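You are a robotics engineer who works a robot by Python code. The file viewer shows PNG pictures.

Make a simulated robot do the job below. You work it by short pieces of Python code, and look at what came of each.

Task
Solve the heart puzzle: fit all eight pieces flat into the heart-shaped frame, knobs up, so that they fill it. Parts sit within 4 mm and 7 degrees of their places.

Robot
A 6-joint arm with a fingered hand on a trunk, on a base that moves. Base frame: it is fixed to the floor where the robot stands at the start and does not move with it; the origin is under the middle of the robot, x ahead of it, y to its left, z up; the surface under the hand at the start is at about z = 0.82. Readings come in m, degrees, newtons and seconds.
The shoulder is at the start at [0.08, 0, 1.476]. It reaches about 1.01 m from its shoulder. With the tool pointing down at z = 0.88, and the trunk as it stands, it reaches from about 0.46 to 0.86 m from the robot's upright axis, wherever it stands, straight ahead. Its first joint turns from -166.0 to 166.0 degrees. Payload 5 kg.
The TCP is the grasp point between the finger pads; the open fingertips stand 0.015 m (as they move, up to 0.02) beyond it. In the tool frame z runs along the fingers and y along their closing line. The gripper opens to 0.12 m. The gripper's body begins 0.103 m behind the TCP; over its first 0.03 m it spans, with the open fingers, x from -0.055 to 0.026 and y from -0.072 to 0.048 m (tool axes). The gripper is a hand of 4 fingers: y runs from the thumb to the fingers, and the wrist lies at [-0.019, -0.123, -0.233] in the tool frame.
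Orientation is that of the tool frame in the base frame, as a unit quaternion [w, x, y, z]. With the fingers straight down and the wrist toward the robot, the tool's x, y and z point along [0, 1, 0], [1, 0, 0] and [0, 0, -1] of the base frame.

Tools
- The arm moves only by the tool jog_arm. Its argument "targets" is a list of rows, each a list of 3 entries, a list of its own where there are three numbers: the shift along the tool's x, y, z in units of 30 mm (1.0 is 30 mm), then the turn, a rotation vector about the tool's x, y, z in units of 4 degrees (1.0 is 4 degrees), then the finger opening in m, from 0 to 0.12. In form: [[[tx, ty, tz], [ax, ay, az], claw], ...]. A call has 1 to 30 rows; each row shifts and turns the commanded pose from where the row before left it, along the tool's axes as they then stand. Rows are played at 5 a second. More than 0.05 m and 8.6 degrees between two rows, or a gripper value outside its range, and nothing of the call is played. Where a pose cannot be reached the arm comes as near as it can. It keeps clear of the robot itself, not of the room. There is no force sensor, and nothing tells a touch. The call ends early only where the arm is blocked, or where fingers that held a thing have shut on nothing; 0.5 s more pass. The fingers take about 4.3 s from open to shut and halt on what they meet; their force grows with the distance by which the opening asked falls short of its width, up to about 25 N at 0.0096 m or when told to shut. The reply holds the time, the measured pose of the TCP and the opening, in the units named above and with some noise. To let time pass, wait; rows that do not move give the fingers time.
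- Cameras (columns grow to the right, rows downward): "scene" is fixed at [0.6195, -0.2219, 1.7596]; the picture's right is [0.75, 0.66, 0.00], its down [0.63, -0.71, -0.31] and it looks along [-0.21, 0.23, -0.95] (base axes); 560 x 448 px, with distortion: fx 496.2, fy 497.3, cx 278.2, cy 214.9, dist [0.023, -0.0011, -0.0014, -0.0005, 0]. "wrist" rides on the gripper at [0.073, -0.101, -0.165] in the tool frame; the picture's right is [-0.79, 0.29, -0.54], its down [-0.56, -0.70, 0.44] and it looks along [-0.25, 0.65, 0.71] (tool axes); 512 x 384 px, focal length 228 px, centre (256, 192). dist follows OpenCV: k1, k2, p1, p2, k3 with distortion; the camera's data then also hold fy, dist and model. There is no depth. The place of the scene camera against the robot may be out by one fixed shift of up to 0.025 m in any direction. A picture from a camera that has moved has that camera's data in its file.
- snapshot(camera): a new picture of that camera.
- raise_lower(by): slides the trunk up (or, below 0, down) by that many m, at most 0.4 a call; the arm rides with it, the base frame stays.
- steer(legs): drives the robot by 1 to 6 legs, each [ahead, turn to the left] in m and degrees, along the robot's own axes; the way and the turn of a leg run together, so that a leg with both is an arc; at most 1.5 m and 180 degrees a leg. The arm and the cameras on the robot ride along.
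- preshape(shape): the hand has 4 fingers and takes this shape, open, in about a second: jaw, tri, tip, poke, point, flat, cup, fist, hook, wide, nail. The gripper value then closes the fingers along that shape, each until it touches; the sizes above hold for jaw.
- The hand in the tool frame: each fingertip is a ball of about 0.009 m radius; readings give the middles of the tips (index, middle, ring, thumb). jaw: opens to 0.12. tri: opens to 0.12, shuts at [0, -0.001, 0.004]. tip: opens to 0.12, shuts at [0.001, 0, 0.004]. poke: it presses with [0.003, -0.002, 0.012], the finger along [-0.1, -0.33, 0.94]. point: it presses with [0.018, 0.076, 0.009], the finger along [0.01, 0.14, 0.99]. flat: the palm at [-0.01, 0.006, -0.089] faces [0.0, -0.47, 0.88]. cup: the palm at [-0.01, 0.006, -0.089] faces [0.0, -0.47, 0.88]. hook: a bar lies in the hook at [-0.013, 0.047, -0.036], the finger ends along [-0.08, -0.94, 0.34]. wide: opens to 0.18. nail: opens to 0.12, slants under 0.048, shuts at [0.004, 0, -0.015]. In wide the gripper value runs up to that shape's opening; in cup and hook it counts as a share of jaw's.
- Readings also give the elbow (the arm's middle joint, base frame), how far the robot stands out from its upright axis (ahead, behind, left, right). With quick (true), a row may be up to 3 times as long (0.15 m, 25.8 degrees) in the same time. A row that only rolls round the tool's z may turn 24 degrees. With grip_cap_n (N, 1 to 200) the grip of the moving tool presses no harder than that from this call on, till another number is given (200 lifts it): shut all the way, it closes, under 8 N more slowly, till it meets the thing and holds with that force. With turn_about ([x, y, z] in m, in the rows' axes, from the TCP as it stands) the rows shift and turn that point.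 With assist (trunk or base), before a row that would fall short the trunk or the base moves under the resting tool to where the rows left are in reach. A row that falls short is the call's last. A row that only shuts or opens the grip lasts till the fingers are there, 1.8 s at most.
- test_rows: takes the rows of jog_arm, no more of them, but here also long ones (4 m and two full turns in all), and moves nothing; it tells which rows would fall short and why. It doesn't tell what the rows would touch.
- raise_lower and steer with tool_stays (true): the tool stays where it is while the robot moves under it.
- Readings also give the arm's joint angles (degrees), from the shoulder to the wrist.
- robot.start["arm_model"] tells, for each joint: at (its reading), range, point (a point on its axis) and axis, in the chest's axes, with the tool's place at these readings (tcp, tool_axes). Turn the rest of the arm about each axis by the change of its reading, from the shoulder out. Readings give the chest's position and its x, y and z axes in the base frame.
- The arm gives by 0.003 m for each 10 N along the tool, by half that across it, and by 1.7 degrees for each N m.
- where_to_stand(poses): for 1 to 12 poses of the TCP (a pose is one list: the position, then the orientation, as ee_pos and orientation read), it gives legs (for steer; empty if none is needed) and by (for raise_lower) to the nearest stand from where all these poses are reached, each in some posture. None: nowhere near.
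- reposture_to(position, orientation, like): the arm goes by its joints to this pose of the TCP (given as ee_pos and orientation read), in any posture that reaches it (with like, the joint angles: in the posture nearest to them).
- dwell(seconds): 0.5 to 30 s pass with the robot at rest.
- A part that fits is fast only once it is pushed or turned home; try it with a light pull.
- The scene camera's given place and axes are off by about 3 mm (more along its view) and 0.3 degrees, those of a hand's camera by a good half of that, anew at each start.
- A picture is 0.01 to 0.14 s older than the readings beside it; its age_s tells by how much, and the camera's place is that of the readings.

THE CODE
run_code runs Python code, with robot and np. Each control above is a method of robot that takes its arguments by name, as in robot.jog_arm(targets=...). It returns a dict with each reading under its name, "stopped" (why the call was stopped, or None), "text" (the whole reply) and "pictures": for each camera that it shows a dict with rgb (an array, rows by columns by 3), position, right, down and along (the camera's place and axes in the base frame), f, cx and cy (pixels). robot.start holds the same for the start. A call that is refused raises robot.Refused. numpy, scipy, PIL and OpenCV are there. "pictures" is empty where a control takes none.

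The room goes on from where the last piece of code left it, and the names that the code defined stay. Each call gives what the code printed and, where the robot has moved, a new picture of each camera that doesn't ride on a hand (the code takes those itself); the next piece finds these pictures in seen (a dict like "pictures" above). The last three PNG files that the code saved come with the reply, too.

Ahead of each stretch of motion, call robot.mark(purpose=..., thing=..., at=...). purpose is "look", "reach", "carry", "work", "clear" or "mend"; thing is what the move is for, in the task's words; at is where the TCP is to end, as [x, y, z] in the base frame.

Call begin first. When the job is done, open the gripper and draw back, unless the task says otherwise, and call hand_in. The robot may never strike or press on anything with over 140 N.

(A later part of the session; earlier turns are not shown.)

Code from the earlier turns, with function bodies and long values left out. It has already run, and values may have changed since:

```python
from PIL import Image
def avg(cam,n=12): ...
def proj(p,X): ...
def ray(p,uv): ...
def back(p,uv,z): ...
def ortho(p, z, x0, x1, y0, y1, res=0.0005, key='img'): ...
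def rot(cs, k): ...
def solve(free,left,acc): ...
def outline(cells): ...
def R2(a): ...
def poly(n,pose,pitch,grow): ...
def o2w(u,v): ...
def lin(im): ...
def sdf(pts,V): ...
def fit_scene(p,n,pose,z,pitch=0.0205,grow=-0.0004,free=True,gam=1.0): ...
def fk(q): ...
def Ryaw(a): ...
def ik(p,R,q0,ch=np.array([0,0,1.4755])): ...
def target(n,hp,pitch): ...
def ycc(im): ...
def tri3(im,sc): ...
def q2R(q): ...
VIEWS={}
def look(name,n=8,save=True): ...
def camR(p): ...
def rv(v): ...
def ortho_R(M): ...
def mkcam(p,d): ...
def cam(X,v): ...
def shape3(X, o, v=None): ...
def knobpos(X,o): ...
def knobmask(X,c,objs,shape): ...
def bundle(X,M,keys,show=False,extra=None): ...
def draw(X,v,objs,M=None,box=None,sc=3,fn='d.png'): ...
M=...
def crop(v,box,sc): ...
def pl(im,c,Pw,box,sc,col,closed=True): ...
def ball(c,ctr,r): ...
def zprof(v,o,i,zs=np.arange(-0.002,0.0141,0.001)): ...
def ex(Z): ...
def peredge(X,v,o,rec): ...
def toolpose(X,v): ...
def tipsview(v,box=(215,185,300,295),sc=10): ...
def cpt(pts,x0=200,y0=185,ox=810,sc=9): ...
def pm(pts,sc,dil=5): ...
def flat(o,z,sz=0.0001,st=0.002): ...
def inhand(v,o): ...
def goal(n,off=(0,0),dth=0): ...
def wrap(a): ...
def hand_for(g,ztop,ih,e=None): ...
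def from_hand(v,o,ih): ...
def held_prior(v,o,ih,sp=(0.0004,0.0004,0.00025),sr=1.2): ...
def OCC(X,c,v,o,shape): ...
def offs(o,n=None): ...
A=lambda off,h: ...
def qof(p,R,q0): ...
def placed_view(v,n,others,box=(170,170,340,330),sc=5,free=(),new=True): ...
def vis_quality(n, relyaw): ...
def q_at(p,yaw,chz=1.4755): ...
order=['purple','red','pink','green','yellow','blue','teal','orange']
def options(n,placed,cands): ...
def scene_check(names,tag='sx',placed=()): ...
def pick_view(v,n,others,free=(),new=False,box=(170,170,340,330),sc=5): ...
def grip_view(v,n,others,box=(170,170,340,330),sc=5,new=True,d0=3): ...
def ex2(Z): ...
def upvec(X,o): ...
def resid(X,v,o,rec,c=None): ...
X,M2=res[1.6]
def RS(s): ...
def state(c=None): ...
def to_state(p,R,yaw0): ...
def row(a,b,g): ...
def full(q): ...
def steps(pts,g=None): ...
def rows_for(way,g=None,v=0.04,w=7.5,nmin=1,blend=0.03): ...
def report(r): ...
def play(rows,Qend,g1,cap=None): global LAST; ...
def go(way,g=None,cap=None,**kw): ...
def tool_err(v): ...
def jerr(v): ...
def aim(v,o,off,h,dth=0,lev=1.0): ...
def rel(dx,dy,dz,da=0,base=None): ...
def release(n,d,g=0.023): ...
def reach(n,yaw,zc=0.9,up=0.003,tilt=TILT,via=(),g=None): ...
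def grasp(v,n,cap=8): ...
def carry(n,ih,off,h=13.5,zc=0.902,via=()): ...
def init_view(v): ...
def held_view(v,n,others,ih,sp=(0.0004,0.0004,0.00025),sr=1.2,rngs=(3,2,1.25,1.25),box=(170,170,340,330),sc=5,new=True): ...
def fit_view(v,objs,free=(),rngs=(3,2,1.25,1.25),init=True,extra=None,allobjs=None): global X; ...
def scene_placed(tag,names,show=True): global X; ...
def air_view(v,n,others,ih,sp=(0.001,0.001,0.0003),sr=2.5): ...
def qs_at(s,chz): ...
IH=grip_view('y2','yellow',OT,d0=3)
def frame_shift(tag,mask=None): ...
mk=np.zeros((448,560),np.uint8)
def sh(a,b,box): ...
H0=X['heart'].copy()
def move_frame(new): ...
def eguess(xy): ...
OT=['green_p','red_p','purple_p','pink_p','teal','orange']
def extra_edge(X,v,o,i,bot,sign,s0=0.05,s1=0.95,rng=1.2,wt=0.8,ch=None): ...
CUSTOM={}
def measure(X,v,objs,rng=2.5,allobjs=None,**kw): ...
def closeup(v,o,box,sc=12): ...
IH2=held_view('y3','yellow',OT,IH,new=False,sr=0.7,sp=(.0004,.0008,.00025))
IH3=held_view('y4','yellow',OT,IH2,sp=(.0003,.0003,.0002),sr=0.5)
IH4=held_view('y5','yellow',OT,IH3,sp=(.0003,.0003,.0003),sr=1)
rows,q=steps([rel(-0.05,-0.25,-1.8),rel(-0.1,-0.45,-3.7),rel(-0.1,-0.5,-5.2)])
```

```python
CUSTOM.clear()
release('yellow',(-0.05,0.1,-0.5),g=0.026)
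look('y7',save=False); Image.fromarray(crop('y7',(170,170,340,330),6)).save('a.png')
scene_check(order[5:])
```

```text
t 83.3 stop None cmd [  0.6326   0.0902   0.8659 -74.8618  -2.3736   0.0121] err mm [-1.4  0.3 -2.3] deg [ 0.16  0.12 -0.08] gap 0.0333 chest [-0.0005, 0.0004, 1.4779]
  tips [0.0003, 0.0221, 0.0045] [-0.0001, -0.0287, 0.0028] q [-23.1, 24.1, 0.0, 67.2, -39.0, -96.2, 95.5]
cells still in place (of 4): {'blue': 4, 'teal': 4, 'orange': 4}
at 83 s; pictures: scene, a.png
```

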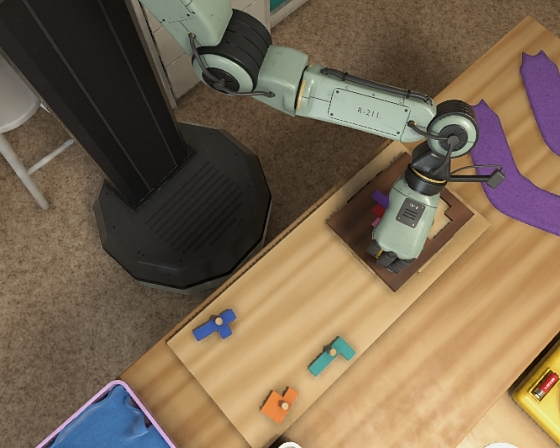

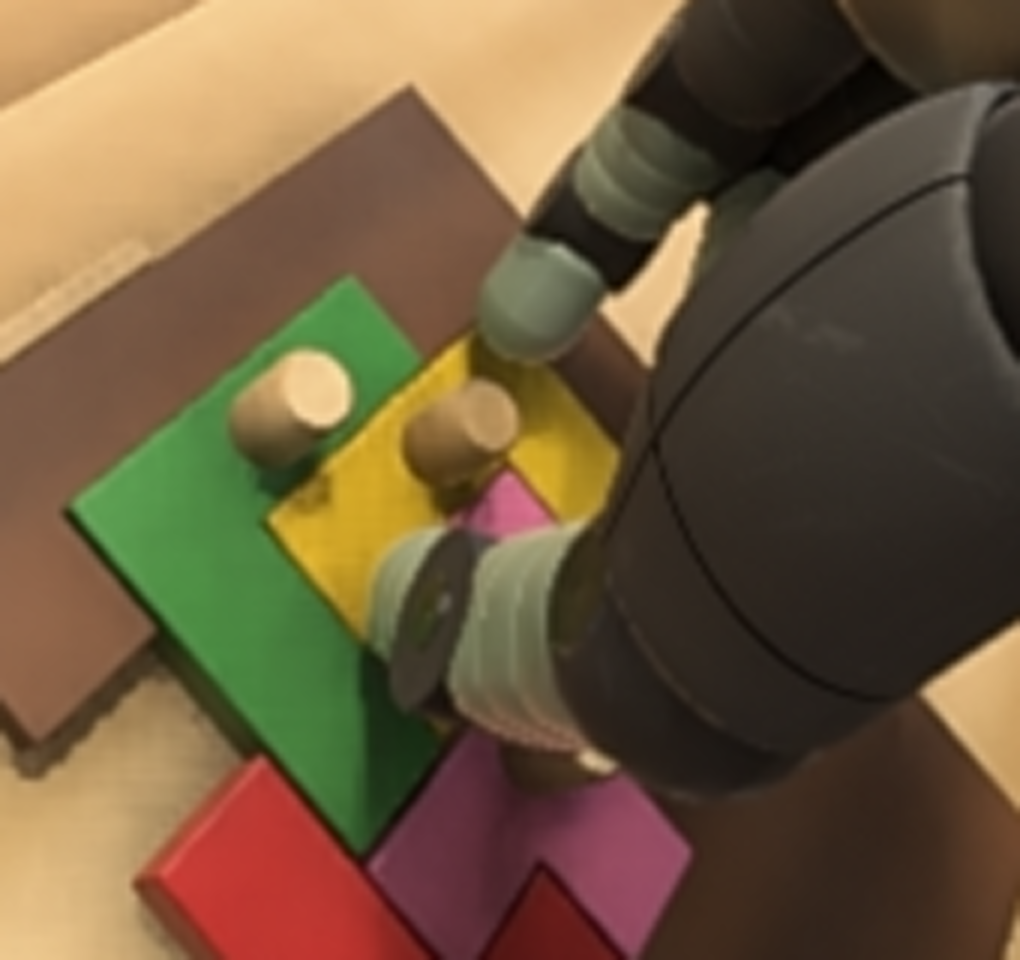

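```python
X['yellow_p']=np.r_[goal('yellow',(0.1,-0.1),-0.2),X['zi'],0,0]
reach('blue',33,g=0.03)
look('b1')
OT=['heart','outer','teal','orange']
pick_view('b1','blue',['outer','teal','orange','purple_p','red_p','pink_p','green_p','yellow_p'])
```

```text
t 87.8 stop None cmd [ 0.478  -0.2151  0.8627 33.     -2.3     0.    ] err mm [-1.2  0.2 -3.6] deg [ 0.08  0.3  -0.12] gap 0.029 chest [-0.0005, 0.0, 1.4779]
  tips [0.0014, 0.0234, 0.0048] [-0.0001, -0.0247, 0.0039] q [45.5, 6.1, 0.0, 92.2, 38.2, -89.3, -75.8]
b1 {'blue': (74, 0.11), 'outer': (126, 0.06), 'teal': (36, 0.05), 'red_p': (9, 0.05), 'pink_p': (19, 0.08), 'green_p': (22, 0.14), 'yellow_p': (20, 0.06)}
blue changed by [0.18 0.29 0.15]
b1 seen tcp [ 476.2 -214.6  860.6] seen-cmd [-1.77  0.54 -2.1 ] [0.   0.06 0.06]
knob base in tool [ 0.91 -0.62 18.2 ]
b1 qcmd [ 45.52   6.29  92.4   38.36 -89.57 -75.63] seen-cmd [ 0.1  -0.2  -0.09 -0.01  0.1  -0.28] read-cmd [-0.02 -0.19 -0.2  -0.16  0.27 -0.17]
at 88 s; pictures: scene, w.png, a.png
```

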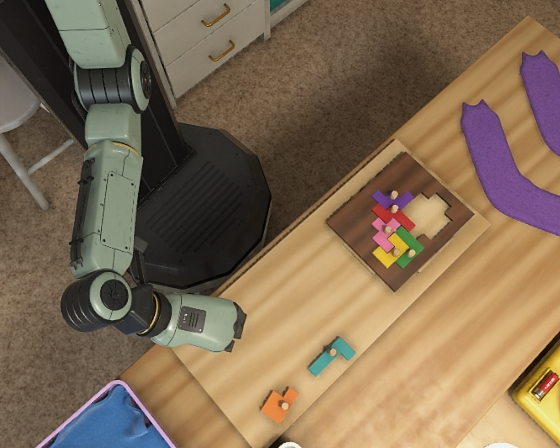

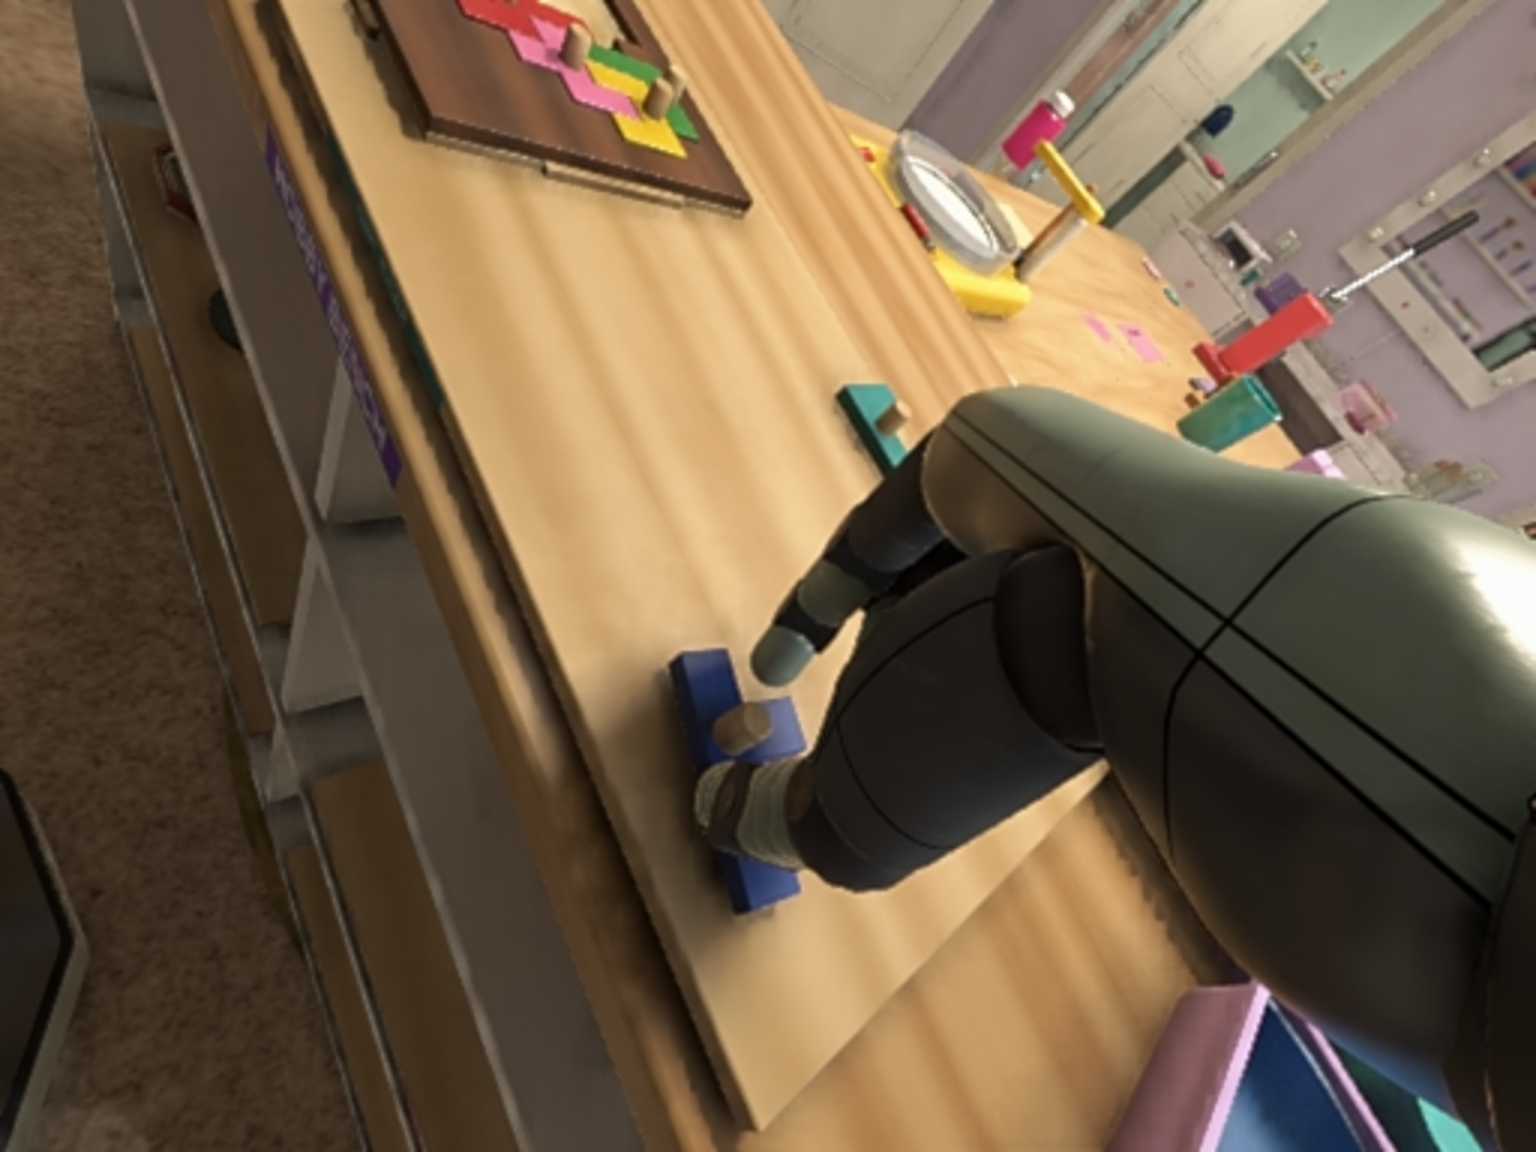

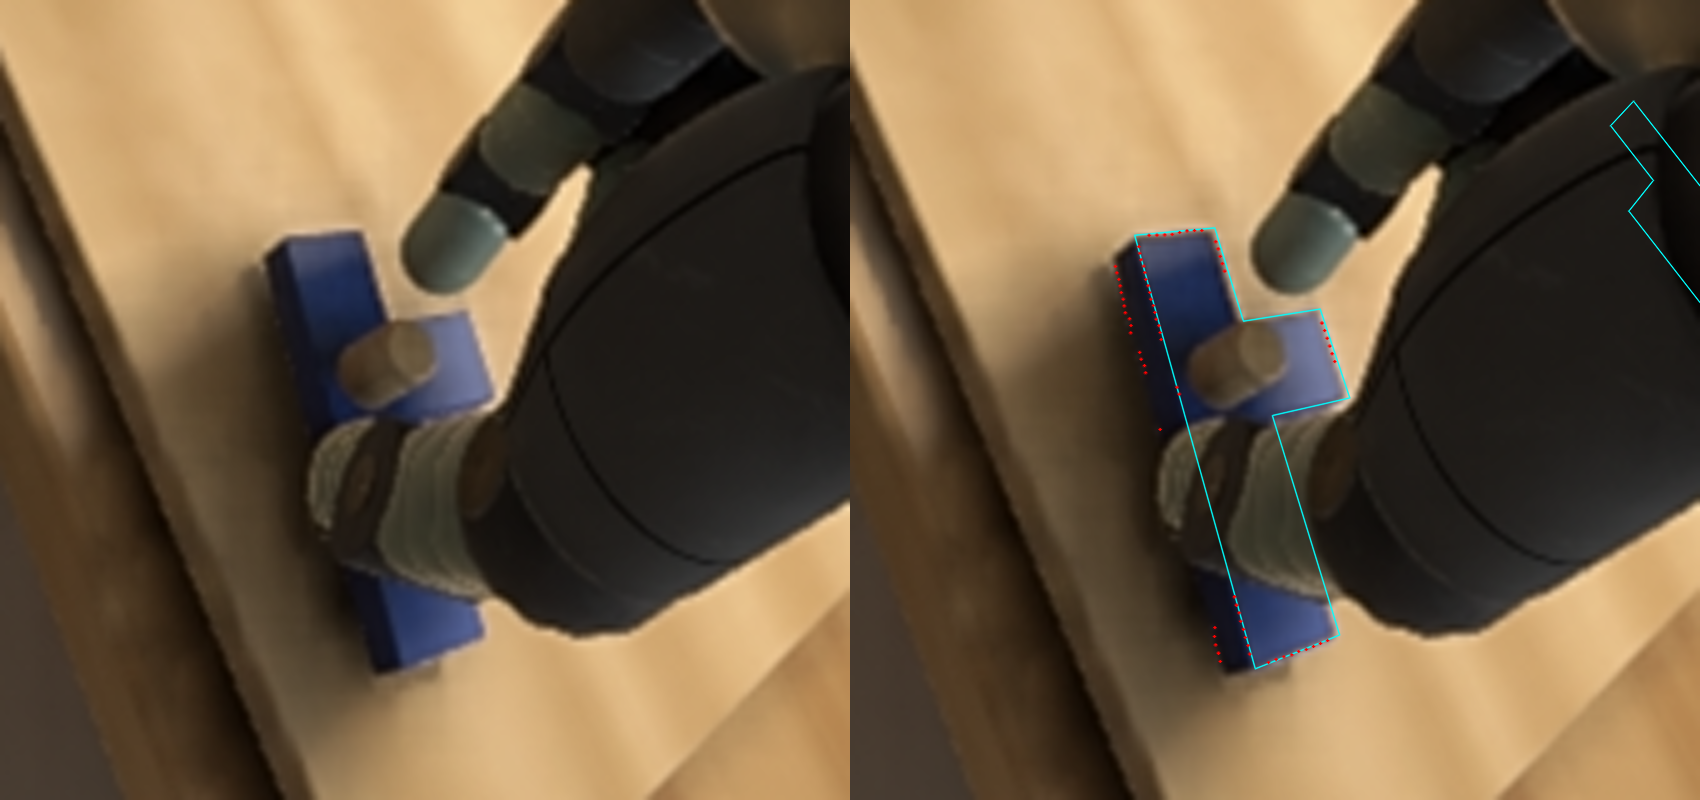

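```python
grasp('b1','blue')
PL=['purple_p','red_p','pink_p','green_p','yellow_p']
IH=grip_view('b2','blue',['outer','teal']+PL,d0=2)
VIEWS['s5']=avg('scene',4); d=frame_shift('s5',mk); print('model now',np.round((X['heart']-H0)*[1000,1000,57.3],2))
scene_placed('s5',PL)
```

```text
corr [ 0.43 -0.05 -2.  ]
t 89.6 stop None cmd [ 0.4784 -0.2152  0.8607 33.     -2.3     0.    ] err mm [-0.3  0.9 -2.2] deg [-0.08  0.25 -0.13] gap 0.0092 chest [-0.0005, 0.0002, 1.4779]
  tips [0.0022, 0.0131, 0.0039] [0.0002, -0.0129, 0.0028] q [45.5, 6.1, 0.0, 92.0, 38.2, -89.0, -76.0]
b2 {'blue_g': (107, 0.12), 'outer': (124, 0.06), 'teal': (43, 0.04), 'red_p': (6, 0.04), 'pink_p': (19, 0.11), 'green_p': (22, 0.17), 'yellow_p': (20, 0.05)}
moved on closing [1.07 1.13 2.36]
b2 seen tcp [ 476.  -214.9  859.5] seen-cmd [-2.38  0.29 -1.22] [-0.08  0.12  0.01]
b2 qcmd [ 45.48   6.33  92.02  38.36 -89.28 -75.82] seen-cmd [ 0.13 -0.25  0.16 -0.12 -0.04 -0.16] read-cmd [ 0.02 -0.23 -0.02 -0.16  0.28 -0.18]
blue_g in tool [ 1.46  1.28 17.14] normal [-0.    2.15] yaw -47.76
s5 frame moved [-0.71 -0.36 -0.09]
model now [-0.6  -0.35 -0.07]
purple_p offset(frame axes) knob [0.11 0.15] centroid [0.1  0.15] yaw -0.04 top over seated [0. 0. 0.] tilt [ 0. -0.]
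red_p offset(frame axes) knob [0.04 0.53] centroid [0.05 0.54] yaw 0.03 top over seated [0. 0. 0.] tilt [ 0. -0.]
pink_p offset(frame axes) knob [-0.02  0.  ] centroid [-0.02  0.  ] yaw -0.0 top over seated [0. 0. 0.] tilt [-0.  0.]
green_p offset(frame axes) knob [ 0.38 -0.02] centroid [0.4  0.02] yaw -0.18 top over seated [-0. -0. -0.] tilt [-0. -0.]
yellow_p offset(frame axes) knob [0.14 0.  ] centroid [ 0.14 -0.02] yaw 0.12 top over seated [-0. -0. -0.] tilt [0. 0.]
at 90 s; pictures: scene, a.png, s.png
```

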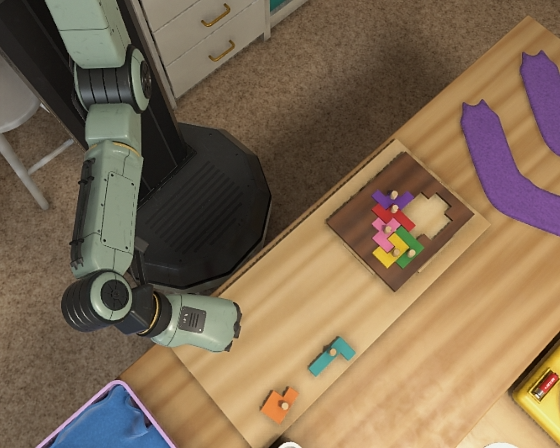

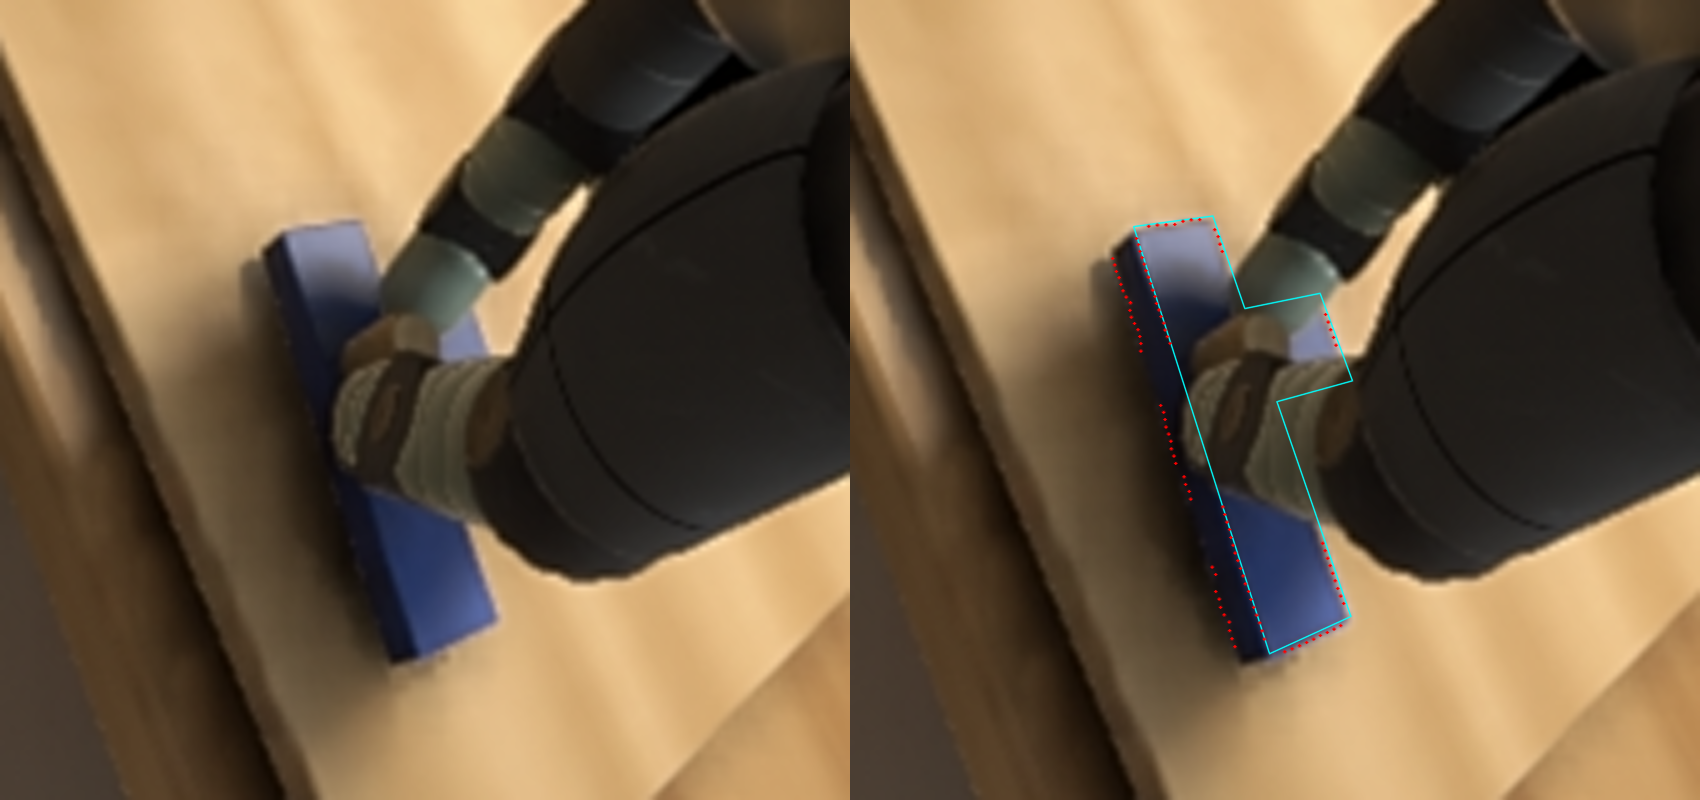

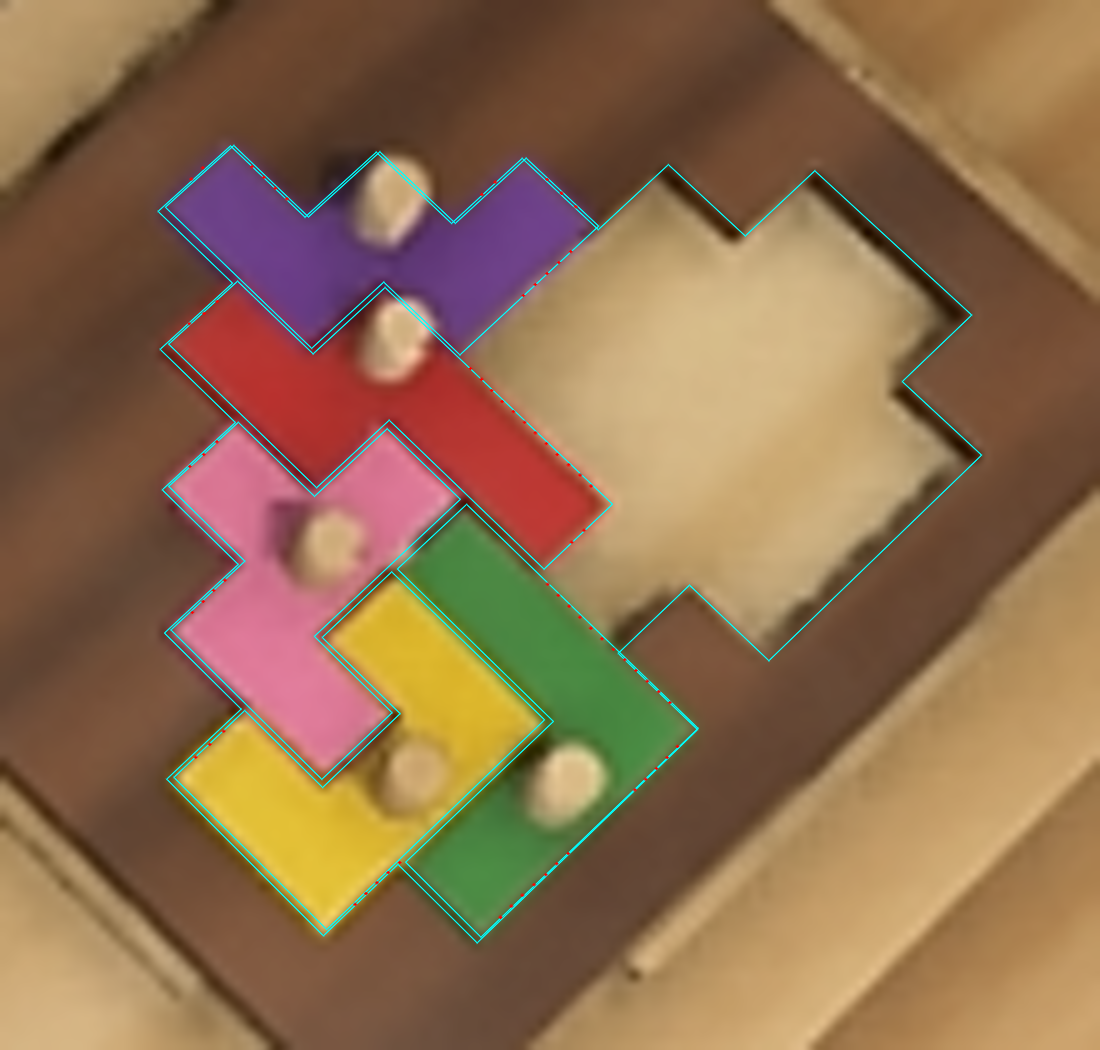

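```python
def eguess(xy): return np.array([0.0001,0.0005,-0.0014]) if xy[1]>0.05 else np.array([-0.0009,0.0003,-0.0014])
carry('blue',IH,(-0.35,1.3),h=12.3)
look('b3')
OT=PL
IH2=held_view('b3','blue',OT,IH,new=False,sr=1.0,sp=(.0004,.0008,.00025)); peredge(X,'b3','blue_h',M['b3']['blue_h'])
```

```text
[  0.64     0.1733   0.8783 -48.2388  -2.1541  -0.0023]
t 94.2 stop None cmd [  0.64     0.1733   0.8783 -48.2388  -2.1541  -0.0023] err mm [-0.4  0.4 -2.7] deg [-0.14 -0.09 -0.03] gap 0.0095 chest [-0.0002, 0.0006, 1.4779]
  tips [0.0018, 0.0131, 0.0052] [0.0002, -0.0129, 0.0028] q [-29.6, 21.2, 0.0, 73.9, -38.3, -86.3, 77.4]
b3 {'heart': (94, 0.1), 'outer': (215, 0.16), 'blue_h': (96, 0.22), 'purple_p': (74, 0.22), 'red_p': (19, 0.13), 'pink_p': (13, 0.13)}
purple_p offset(frame axes) knob [-0.42  0.02] centroid [-0.43  0.01] yaw -0.09 top over seated [-0. -0. -0.] tilt [-0.  0.]
red_p offset(frame axes) knob [-0.39  0.37] centroid [-0.44  0.32] yaw -0.38 top over seated [0. 0. 0.] tilt [-0.  0.]
pink_p offset(frame axes) knob [-0.38 -0.12] centroid [-0.37 -0.12] yaw 0.14 top over seated [0. 0. 0.] tilt [-0. -0.]
green_p offset(frame axes) knob [ 0.4  -0.08] centroid [ 0.43 -0.03] yaw -0.24 top over seated [0. 0. 0.] tilt [-0.  0.]
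yellow_p offset(frame axes) knob [ 0.1 -0.1] centroid [ 0.1  -0.07] yaw -0.2 top over seated [0. 0. 0.] tilt [0. 0.]
b3 seen tcp [639.9 174.2 876.5] seen-cmd [-0.11  0.91 -1.76] [-0.28 -0.22  0.17]
blue_h in tool [ 1.29  1.06 17.1 ] normal [0.22 2.81] yaw -47.0
blue_h offset(frame axes) knob [-0.87  1.65] centroid [-0.8   1.52] yaw 0.94 top over seated [11.78 11.98 12.32] tilt [0.06 0.38]
   blue_h 0 7 side -1.1 grad 0 res -0.41 sd 0.21
   blue_h 1 7 side -6.5 grad 0 res -0.17 sd 0.04
   blue_h 3 5 side -6.2 grad 22 res 0.07 sd 0.05
   blue_h 5 2 side -5.9 grad 0 res -0.35 sd 0.02
   blue_h 6 6 side -3.2 grad 0 res -0.59 sd 0.05
   blue_h 7 36 side 6.0 grad -24 res 0.08 sd 0.17
   blue_h 107 33 side 5.5 grad 16 res 0.47 sd 0.46
at 94 s; pictures: scene, w.png, a.png
```

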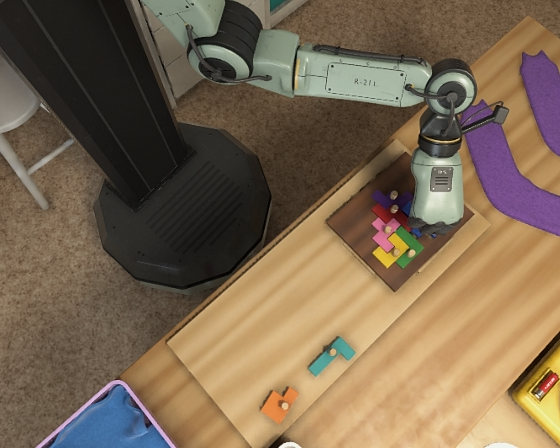

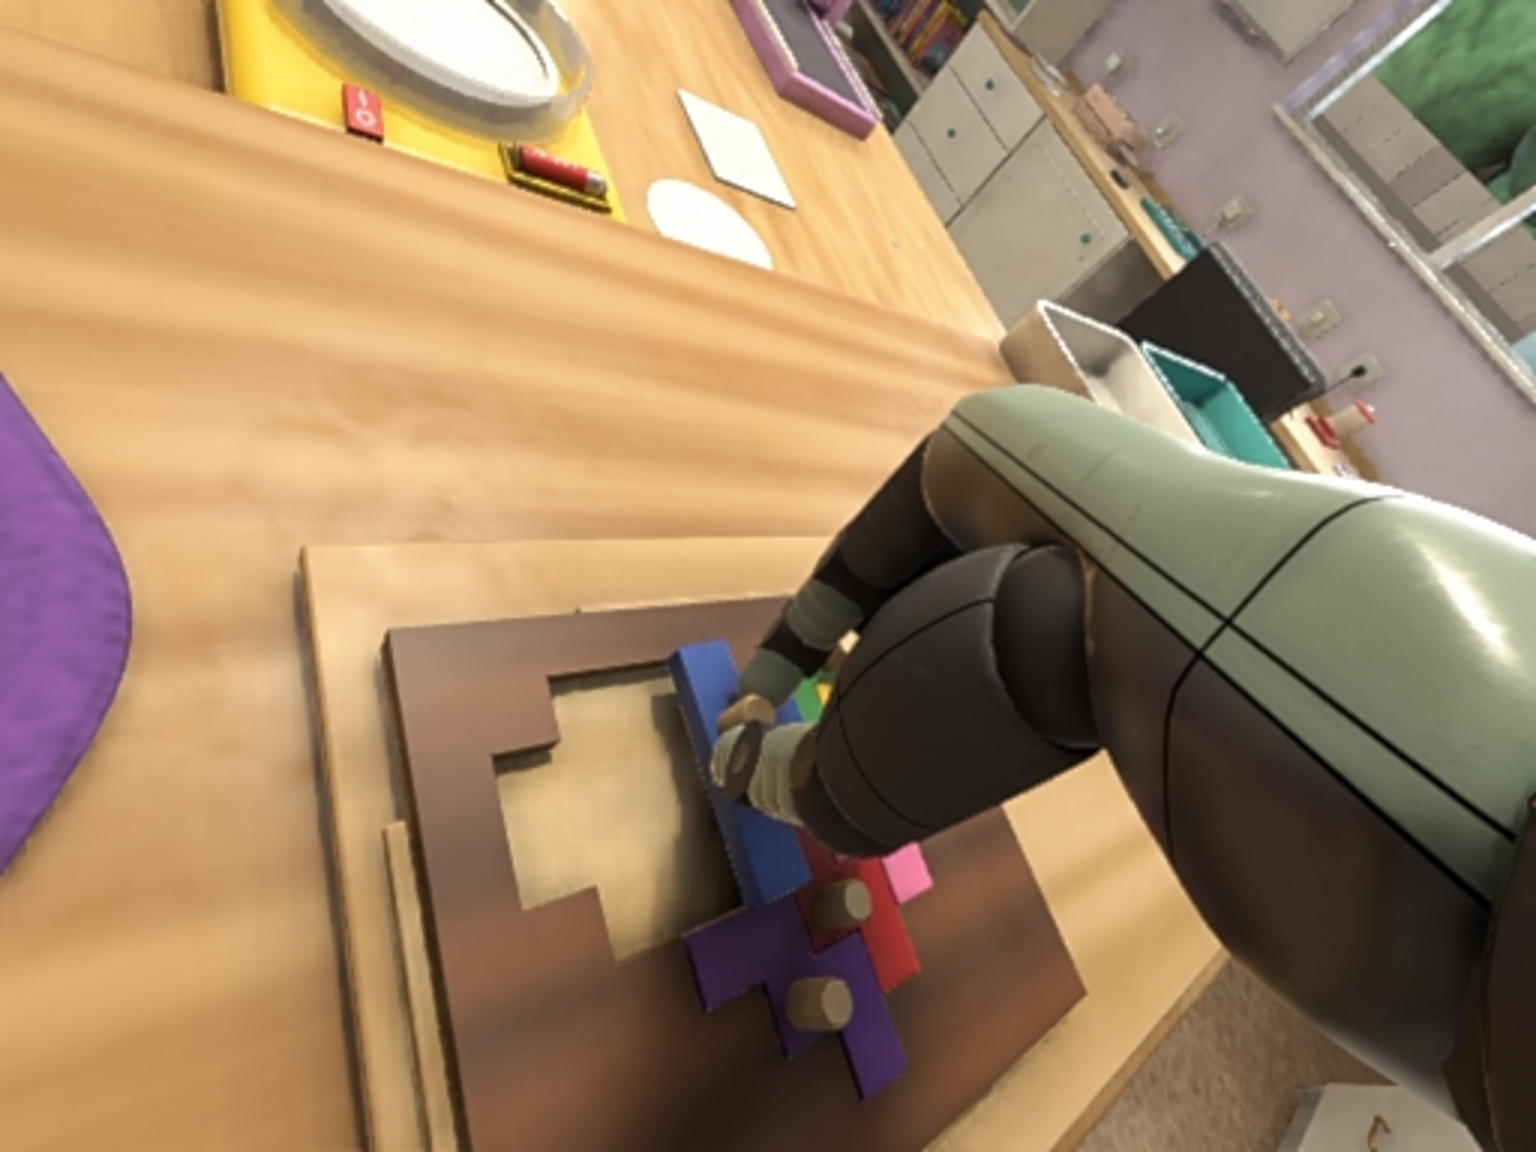

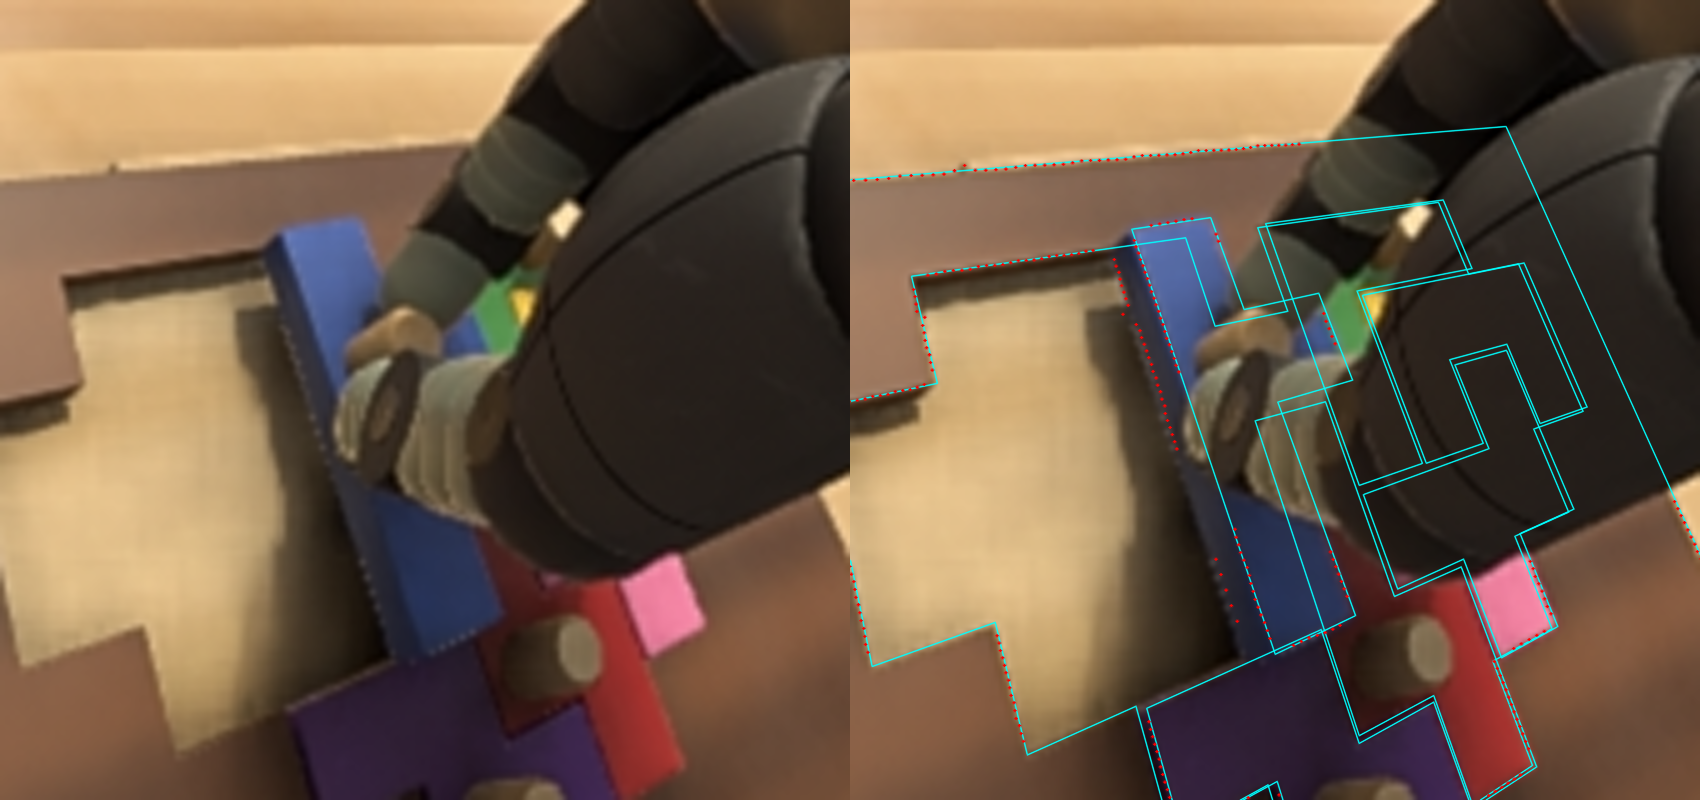

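```python
rows,q=steps([rel(0.35,-0.2,-1.0,-0.7),rel(0.35,-0.3,-2.2,-0.75),rel(0.35,-0.3,-3.4,-0.75)]); play(rows,q,0.0)
IH3=held_view('b4','blue',OT,IH2,sp=(.0003,.0003,.0002),sr=0.6)
```

```text
t 95.1 stop None cmd [  0.6403   0.1729   0.8749 -48.9888  -2.1541  -0.0023] err mm [ 0.1  0.5 -2.5] deg [-0.13 -0.1  -0.15] gap 0.0084 chest [-0.0005, 0.0004, 1.4779]
  tips [0.0019, 0.0142, 0.0056] [0.0007, -0.0132, 0.0028] q [-29.6, 21.6, 0.0, 72.6, -38.4, -86.1, 78.6]
b4 {'heart': (95, 0.09), 'outer': (214, 0.12), 'blue_h': (63, 0.16), 'purple_p': (78, 0.2), 'red_p': (19, 0.08), 'pink_p': (13, 0.12)}
purple_p offset(frame axes) knob [-0.48  0.09] centroid [-0.49  0.09] yaw -0.03 top over seated [-0. -0. -0.] tilt [-0.  0.]
red_p offset(frame axes) knob [-0.39  0.37] centroid [-0.44  0.32] yaw -0.37 top over seated [0. 0. 0.] tilt [-0.  0.]
pink_p offset(frame axes) knob [-0.36 -0.12] centroid [-0.35 -0.12] yaw 0.14 top over seated [-0. -0. -0.] tilt [-0. -0.]
green_p offset(frame axes) knob [ 0.4  -0.08] centroid [ 0.43 -0.03] yaw -0.24 top over seated [0. 0. 0.] tilt [-0.  0.]
yellow_p offset(frame axes) knob [ 0.1 -0.1] centroid [ 0.1  -0.07] yaw -0.2 top over seated [0. 0. 0.] tilt [0. 0.]
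b4 seen tcp [640.6 173.9 873.1] seen-cmd [ 0.3   0.94 -1.78] [-0.28 -0.27  0.08]
blue_h in tool [ 1.43  1.   17.11] normal [-0.25  2.62] yaw -47.66
blue_h offset(frame axes) knob [0.04 1.57] centroid [0.   1.65] yaw -0.55 top over seated [8.41 8.56 8.66] tilt [ 0.24 -0.15]
at 95 s; pictures: scene, a.png
```

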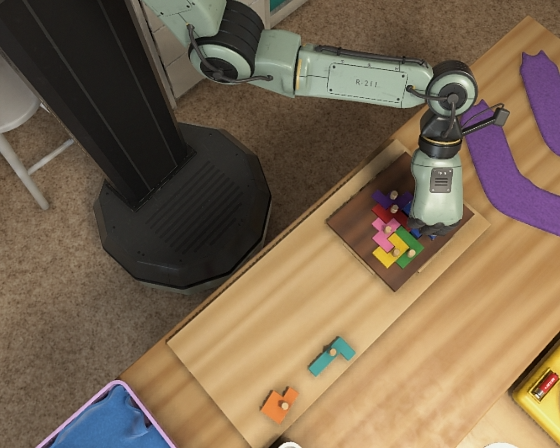

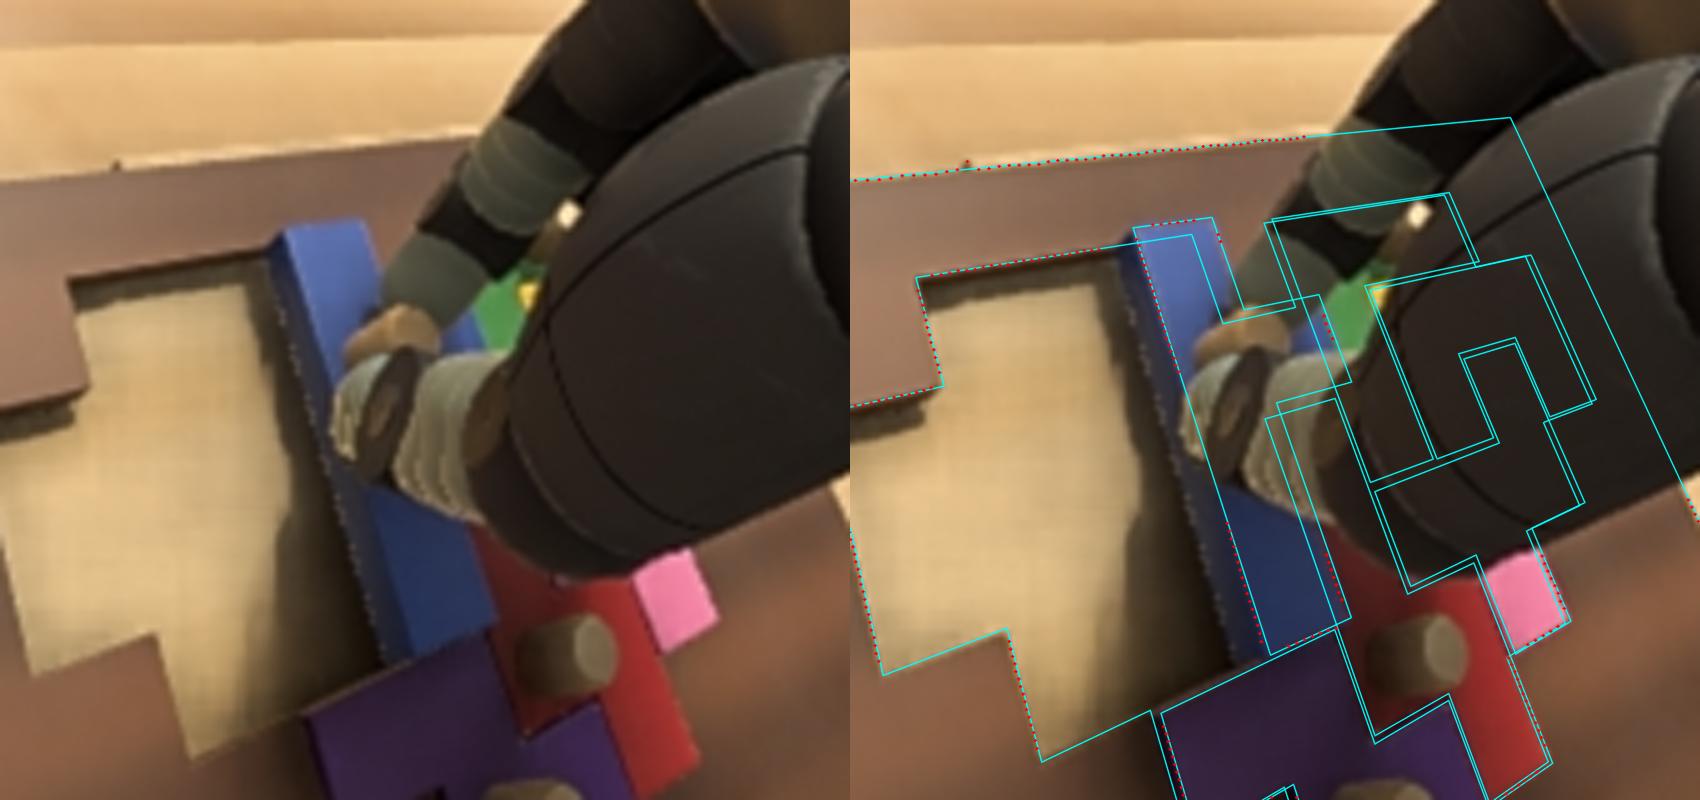

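```python
rows,q=steps([rel(-0.3,-0.1,-0.7,0.25),rel(-0.3,-0.3,-2.3,0.35),rel(-0.3,-0.6,-4.2,0.35)]); play(rows,q,0.0)
IH4=held_view('b5','blue',OT,IH3,sp=(.0003,.0003,.0003),sr=0.8)
```

```text
t 96.0 stop None cmd [  0.6399   0.1724   0.8707 -48.6388  -2.1541  -0.0023] err mm [ 0.4  1.7 -2.8] deg [-0.13 -0.1  -0.5 ] gap 0.0084 chest [-0.0003, 0.0004, 1.4779]
  tips [0.0019, 0.0142, 0.0056] [0.0007, -0.0132, 0.0028] q [-29.5, 21.5, 0.0, 72.0, -38.5, -85.6, 79.0]
b5 {'heart': (96, 0.09), 'outer': (212, 0.21), 'blue_h': (67, 0.07), 'purple_p': (80, 0.18), 'red_p': (19, 0.1), 'pink_p': (13, 0.08)}
purple_p offset(frame axes) knob [-0.54  0.13] centroid [-0.54  0.14] yaw 0.03 top over seated [-0. -0.  0.] tilt [-0.  0.]
red_p offset(frame axes) knob [-0.39  0.36] centroid [-0.45  0.31] yaw -0.37 top over seated [0. 0. 0.] tilt [-0.  0.]
pink_p offset(frame axes) knob [-0.34 -0.12] centroid [-0.33 -0.12] yaw 0.15 top over seated [-0. -0.  0.] tilt [-0. -0.]
green_p offset(frame axes) knob [ 0.4  -0.08] centroid [ 0.43 -0.03] yaw -0.24 top over seated [0. 0. 0.] tilt [-0. -0.]
yellow_p offset(frame axes) knob [ 0.1 -0.1] centroid [ 0.1  -0.07] yaw -0.2 top over seated [0. 0. 0.] tilt [0. 0.]
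b5 seen tcp [640.2 173.3 868.7] seen-cmd [ 0.29  0.9  -1.94] [-0.3  -0.32 -0.28]
blue_h in tool [ 1.6   0.9  17.13] normal [-0.74  2.76] yaw -47.95
blue_h offset(frame axes) knob [-0.16  1.19] centroid [-0.22  1.31] yaw -0.84 top over seated [3.71 4.17 4.49] tilt [ 0.64 -0.48]
at 96 s; pictures: scene, a.png
```

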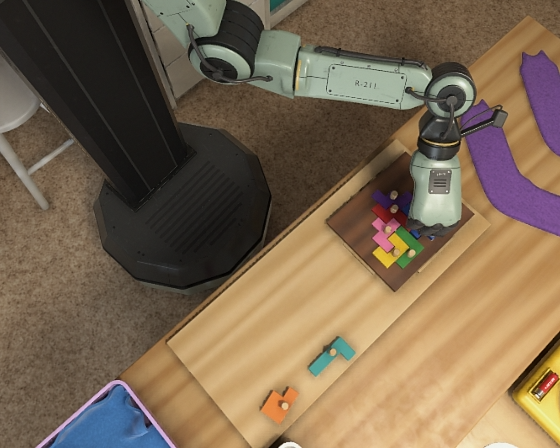

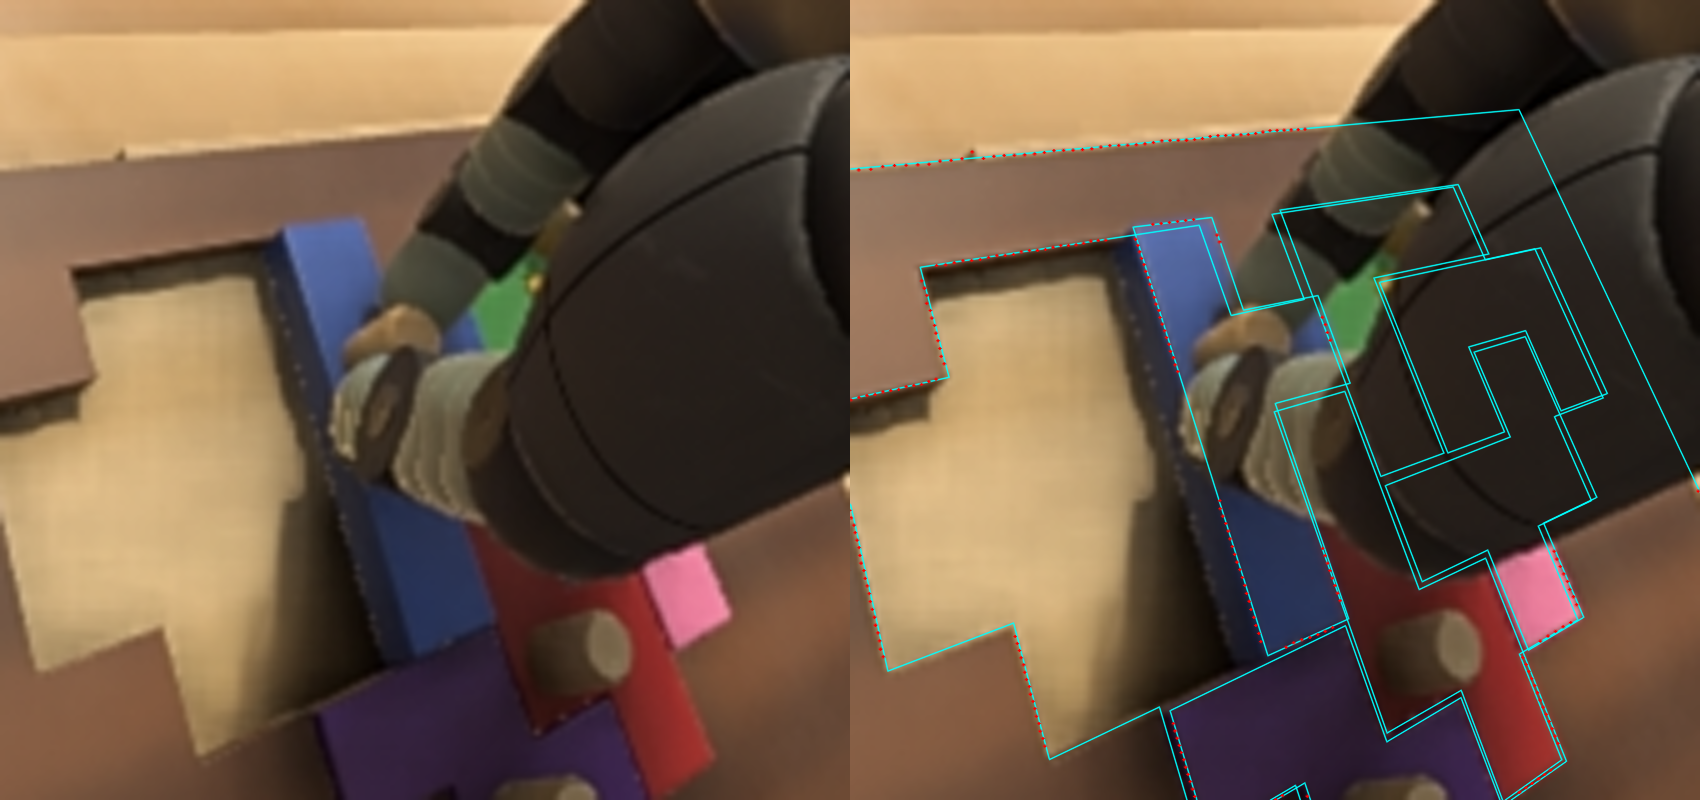

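```python
rows,q=steps([rel(0,-0.6,-1.5,0.35),rel(0,-1.2,-2.9,0.6),rel(0,-1.65,-3.7,0.65)]); play(rows,q,0.0)
IH5=held_view('b6','blue',OT,IH3,sp=(.0003,.0003,.0003),sr=0.8)
```

```text
t 97.0 stop None cmd [  0.6398   0.1707   0.867  -47.9888  -2.1541  -0.0023] err mm [-0.9  0.6 -2.1] deg [-0.1  -0.2  -0.07] gap 0.009 chest [-0.0004, 0.0004, 1.4779]
  tips [0.0024, 0.0129, 0.0052] [0.0001, -0.0122, 0.0034] q [-29.4, 21.1, 0.0, 72.2, -38.4, -84.6, 78.2]
b6 {'heart': (100, 0.11), 'outer': (212, 0.15), 'blue_h': (48, 0.1), 'purple_p': (80, 0.09), 'red_p': (20, 0.13), 'pink_p': (15, 0.14)}
purple_p offset(frame axes) knob [-0.58  0.13] centroid [-0.57  0.14] yaw 0.09 top over seated [0. 0. 0.] tilt [-0.  0.]
red_p offset(frame axes) knob [-0.39  0.34] centroid [-0.44  0.3 ] yaw -0.35 top over seated [0. 0. 0.] tilt [-0.  0.]
pink_p offset(frame axes) knob [-0.32 -0.12] centroid [-0.31 -0.12] yaw 0.14 top over seated [-0. -0. -0.] tilt [ 0. -0.]
green_p offset(frame axes) knob [ 0.4  -0.08] centroid [ 0.43 -0.03] yaw -0.24 top over seated [0. 0. 0.] tilt [-0. -0.]
yellow_p offset(frame axes) knob [ 0.1 -0.1] centroid [ 0.1  -0.07] yaw -0.2 top over seated [0. 0. 0.] tilt [0. 0.]
b6 seen tcp [639.9 172.  865.4] seen-cmd [ 0.13  1.3  -1.56] [-0.32 -0.23  0.11]
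blue_h in tool [ 1.55  0.97 17.16] normal [-0.37  2.56] yaw -47.72
blue_h offset(frame axes) knob [-0.41 -0.21] centroid [-0.38 -0.27] yaw 0.42 top over seated [0.61 0.83 0.97] tilt [ 0.23 -0.23]
at 97 s; pictures: scene, a.png
```

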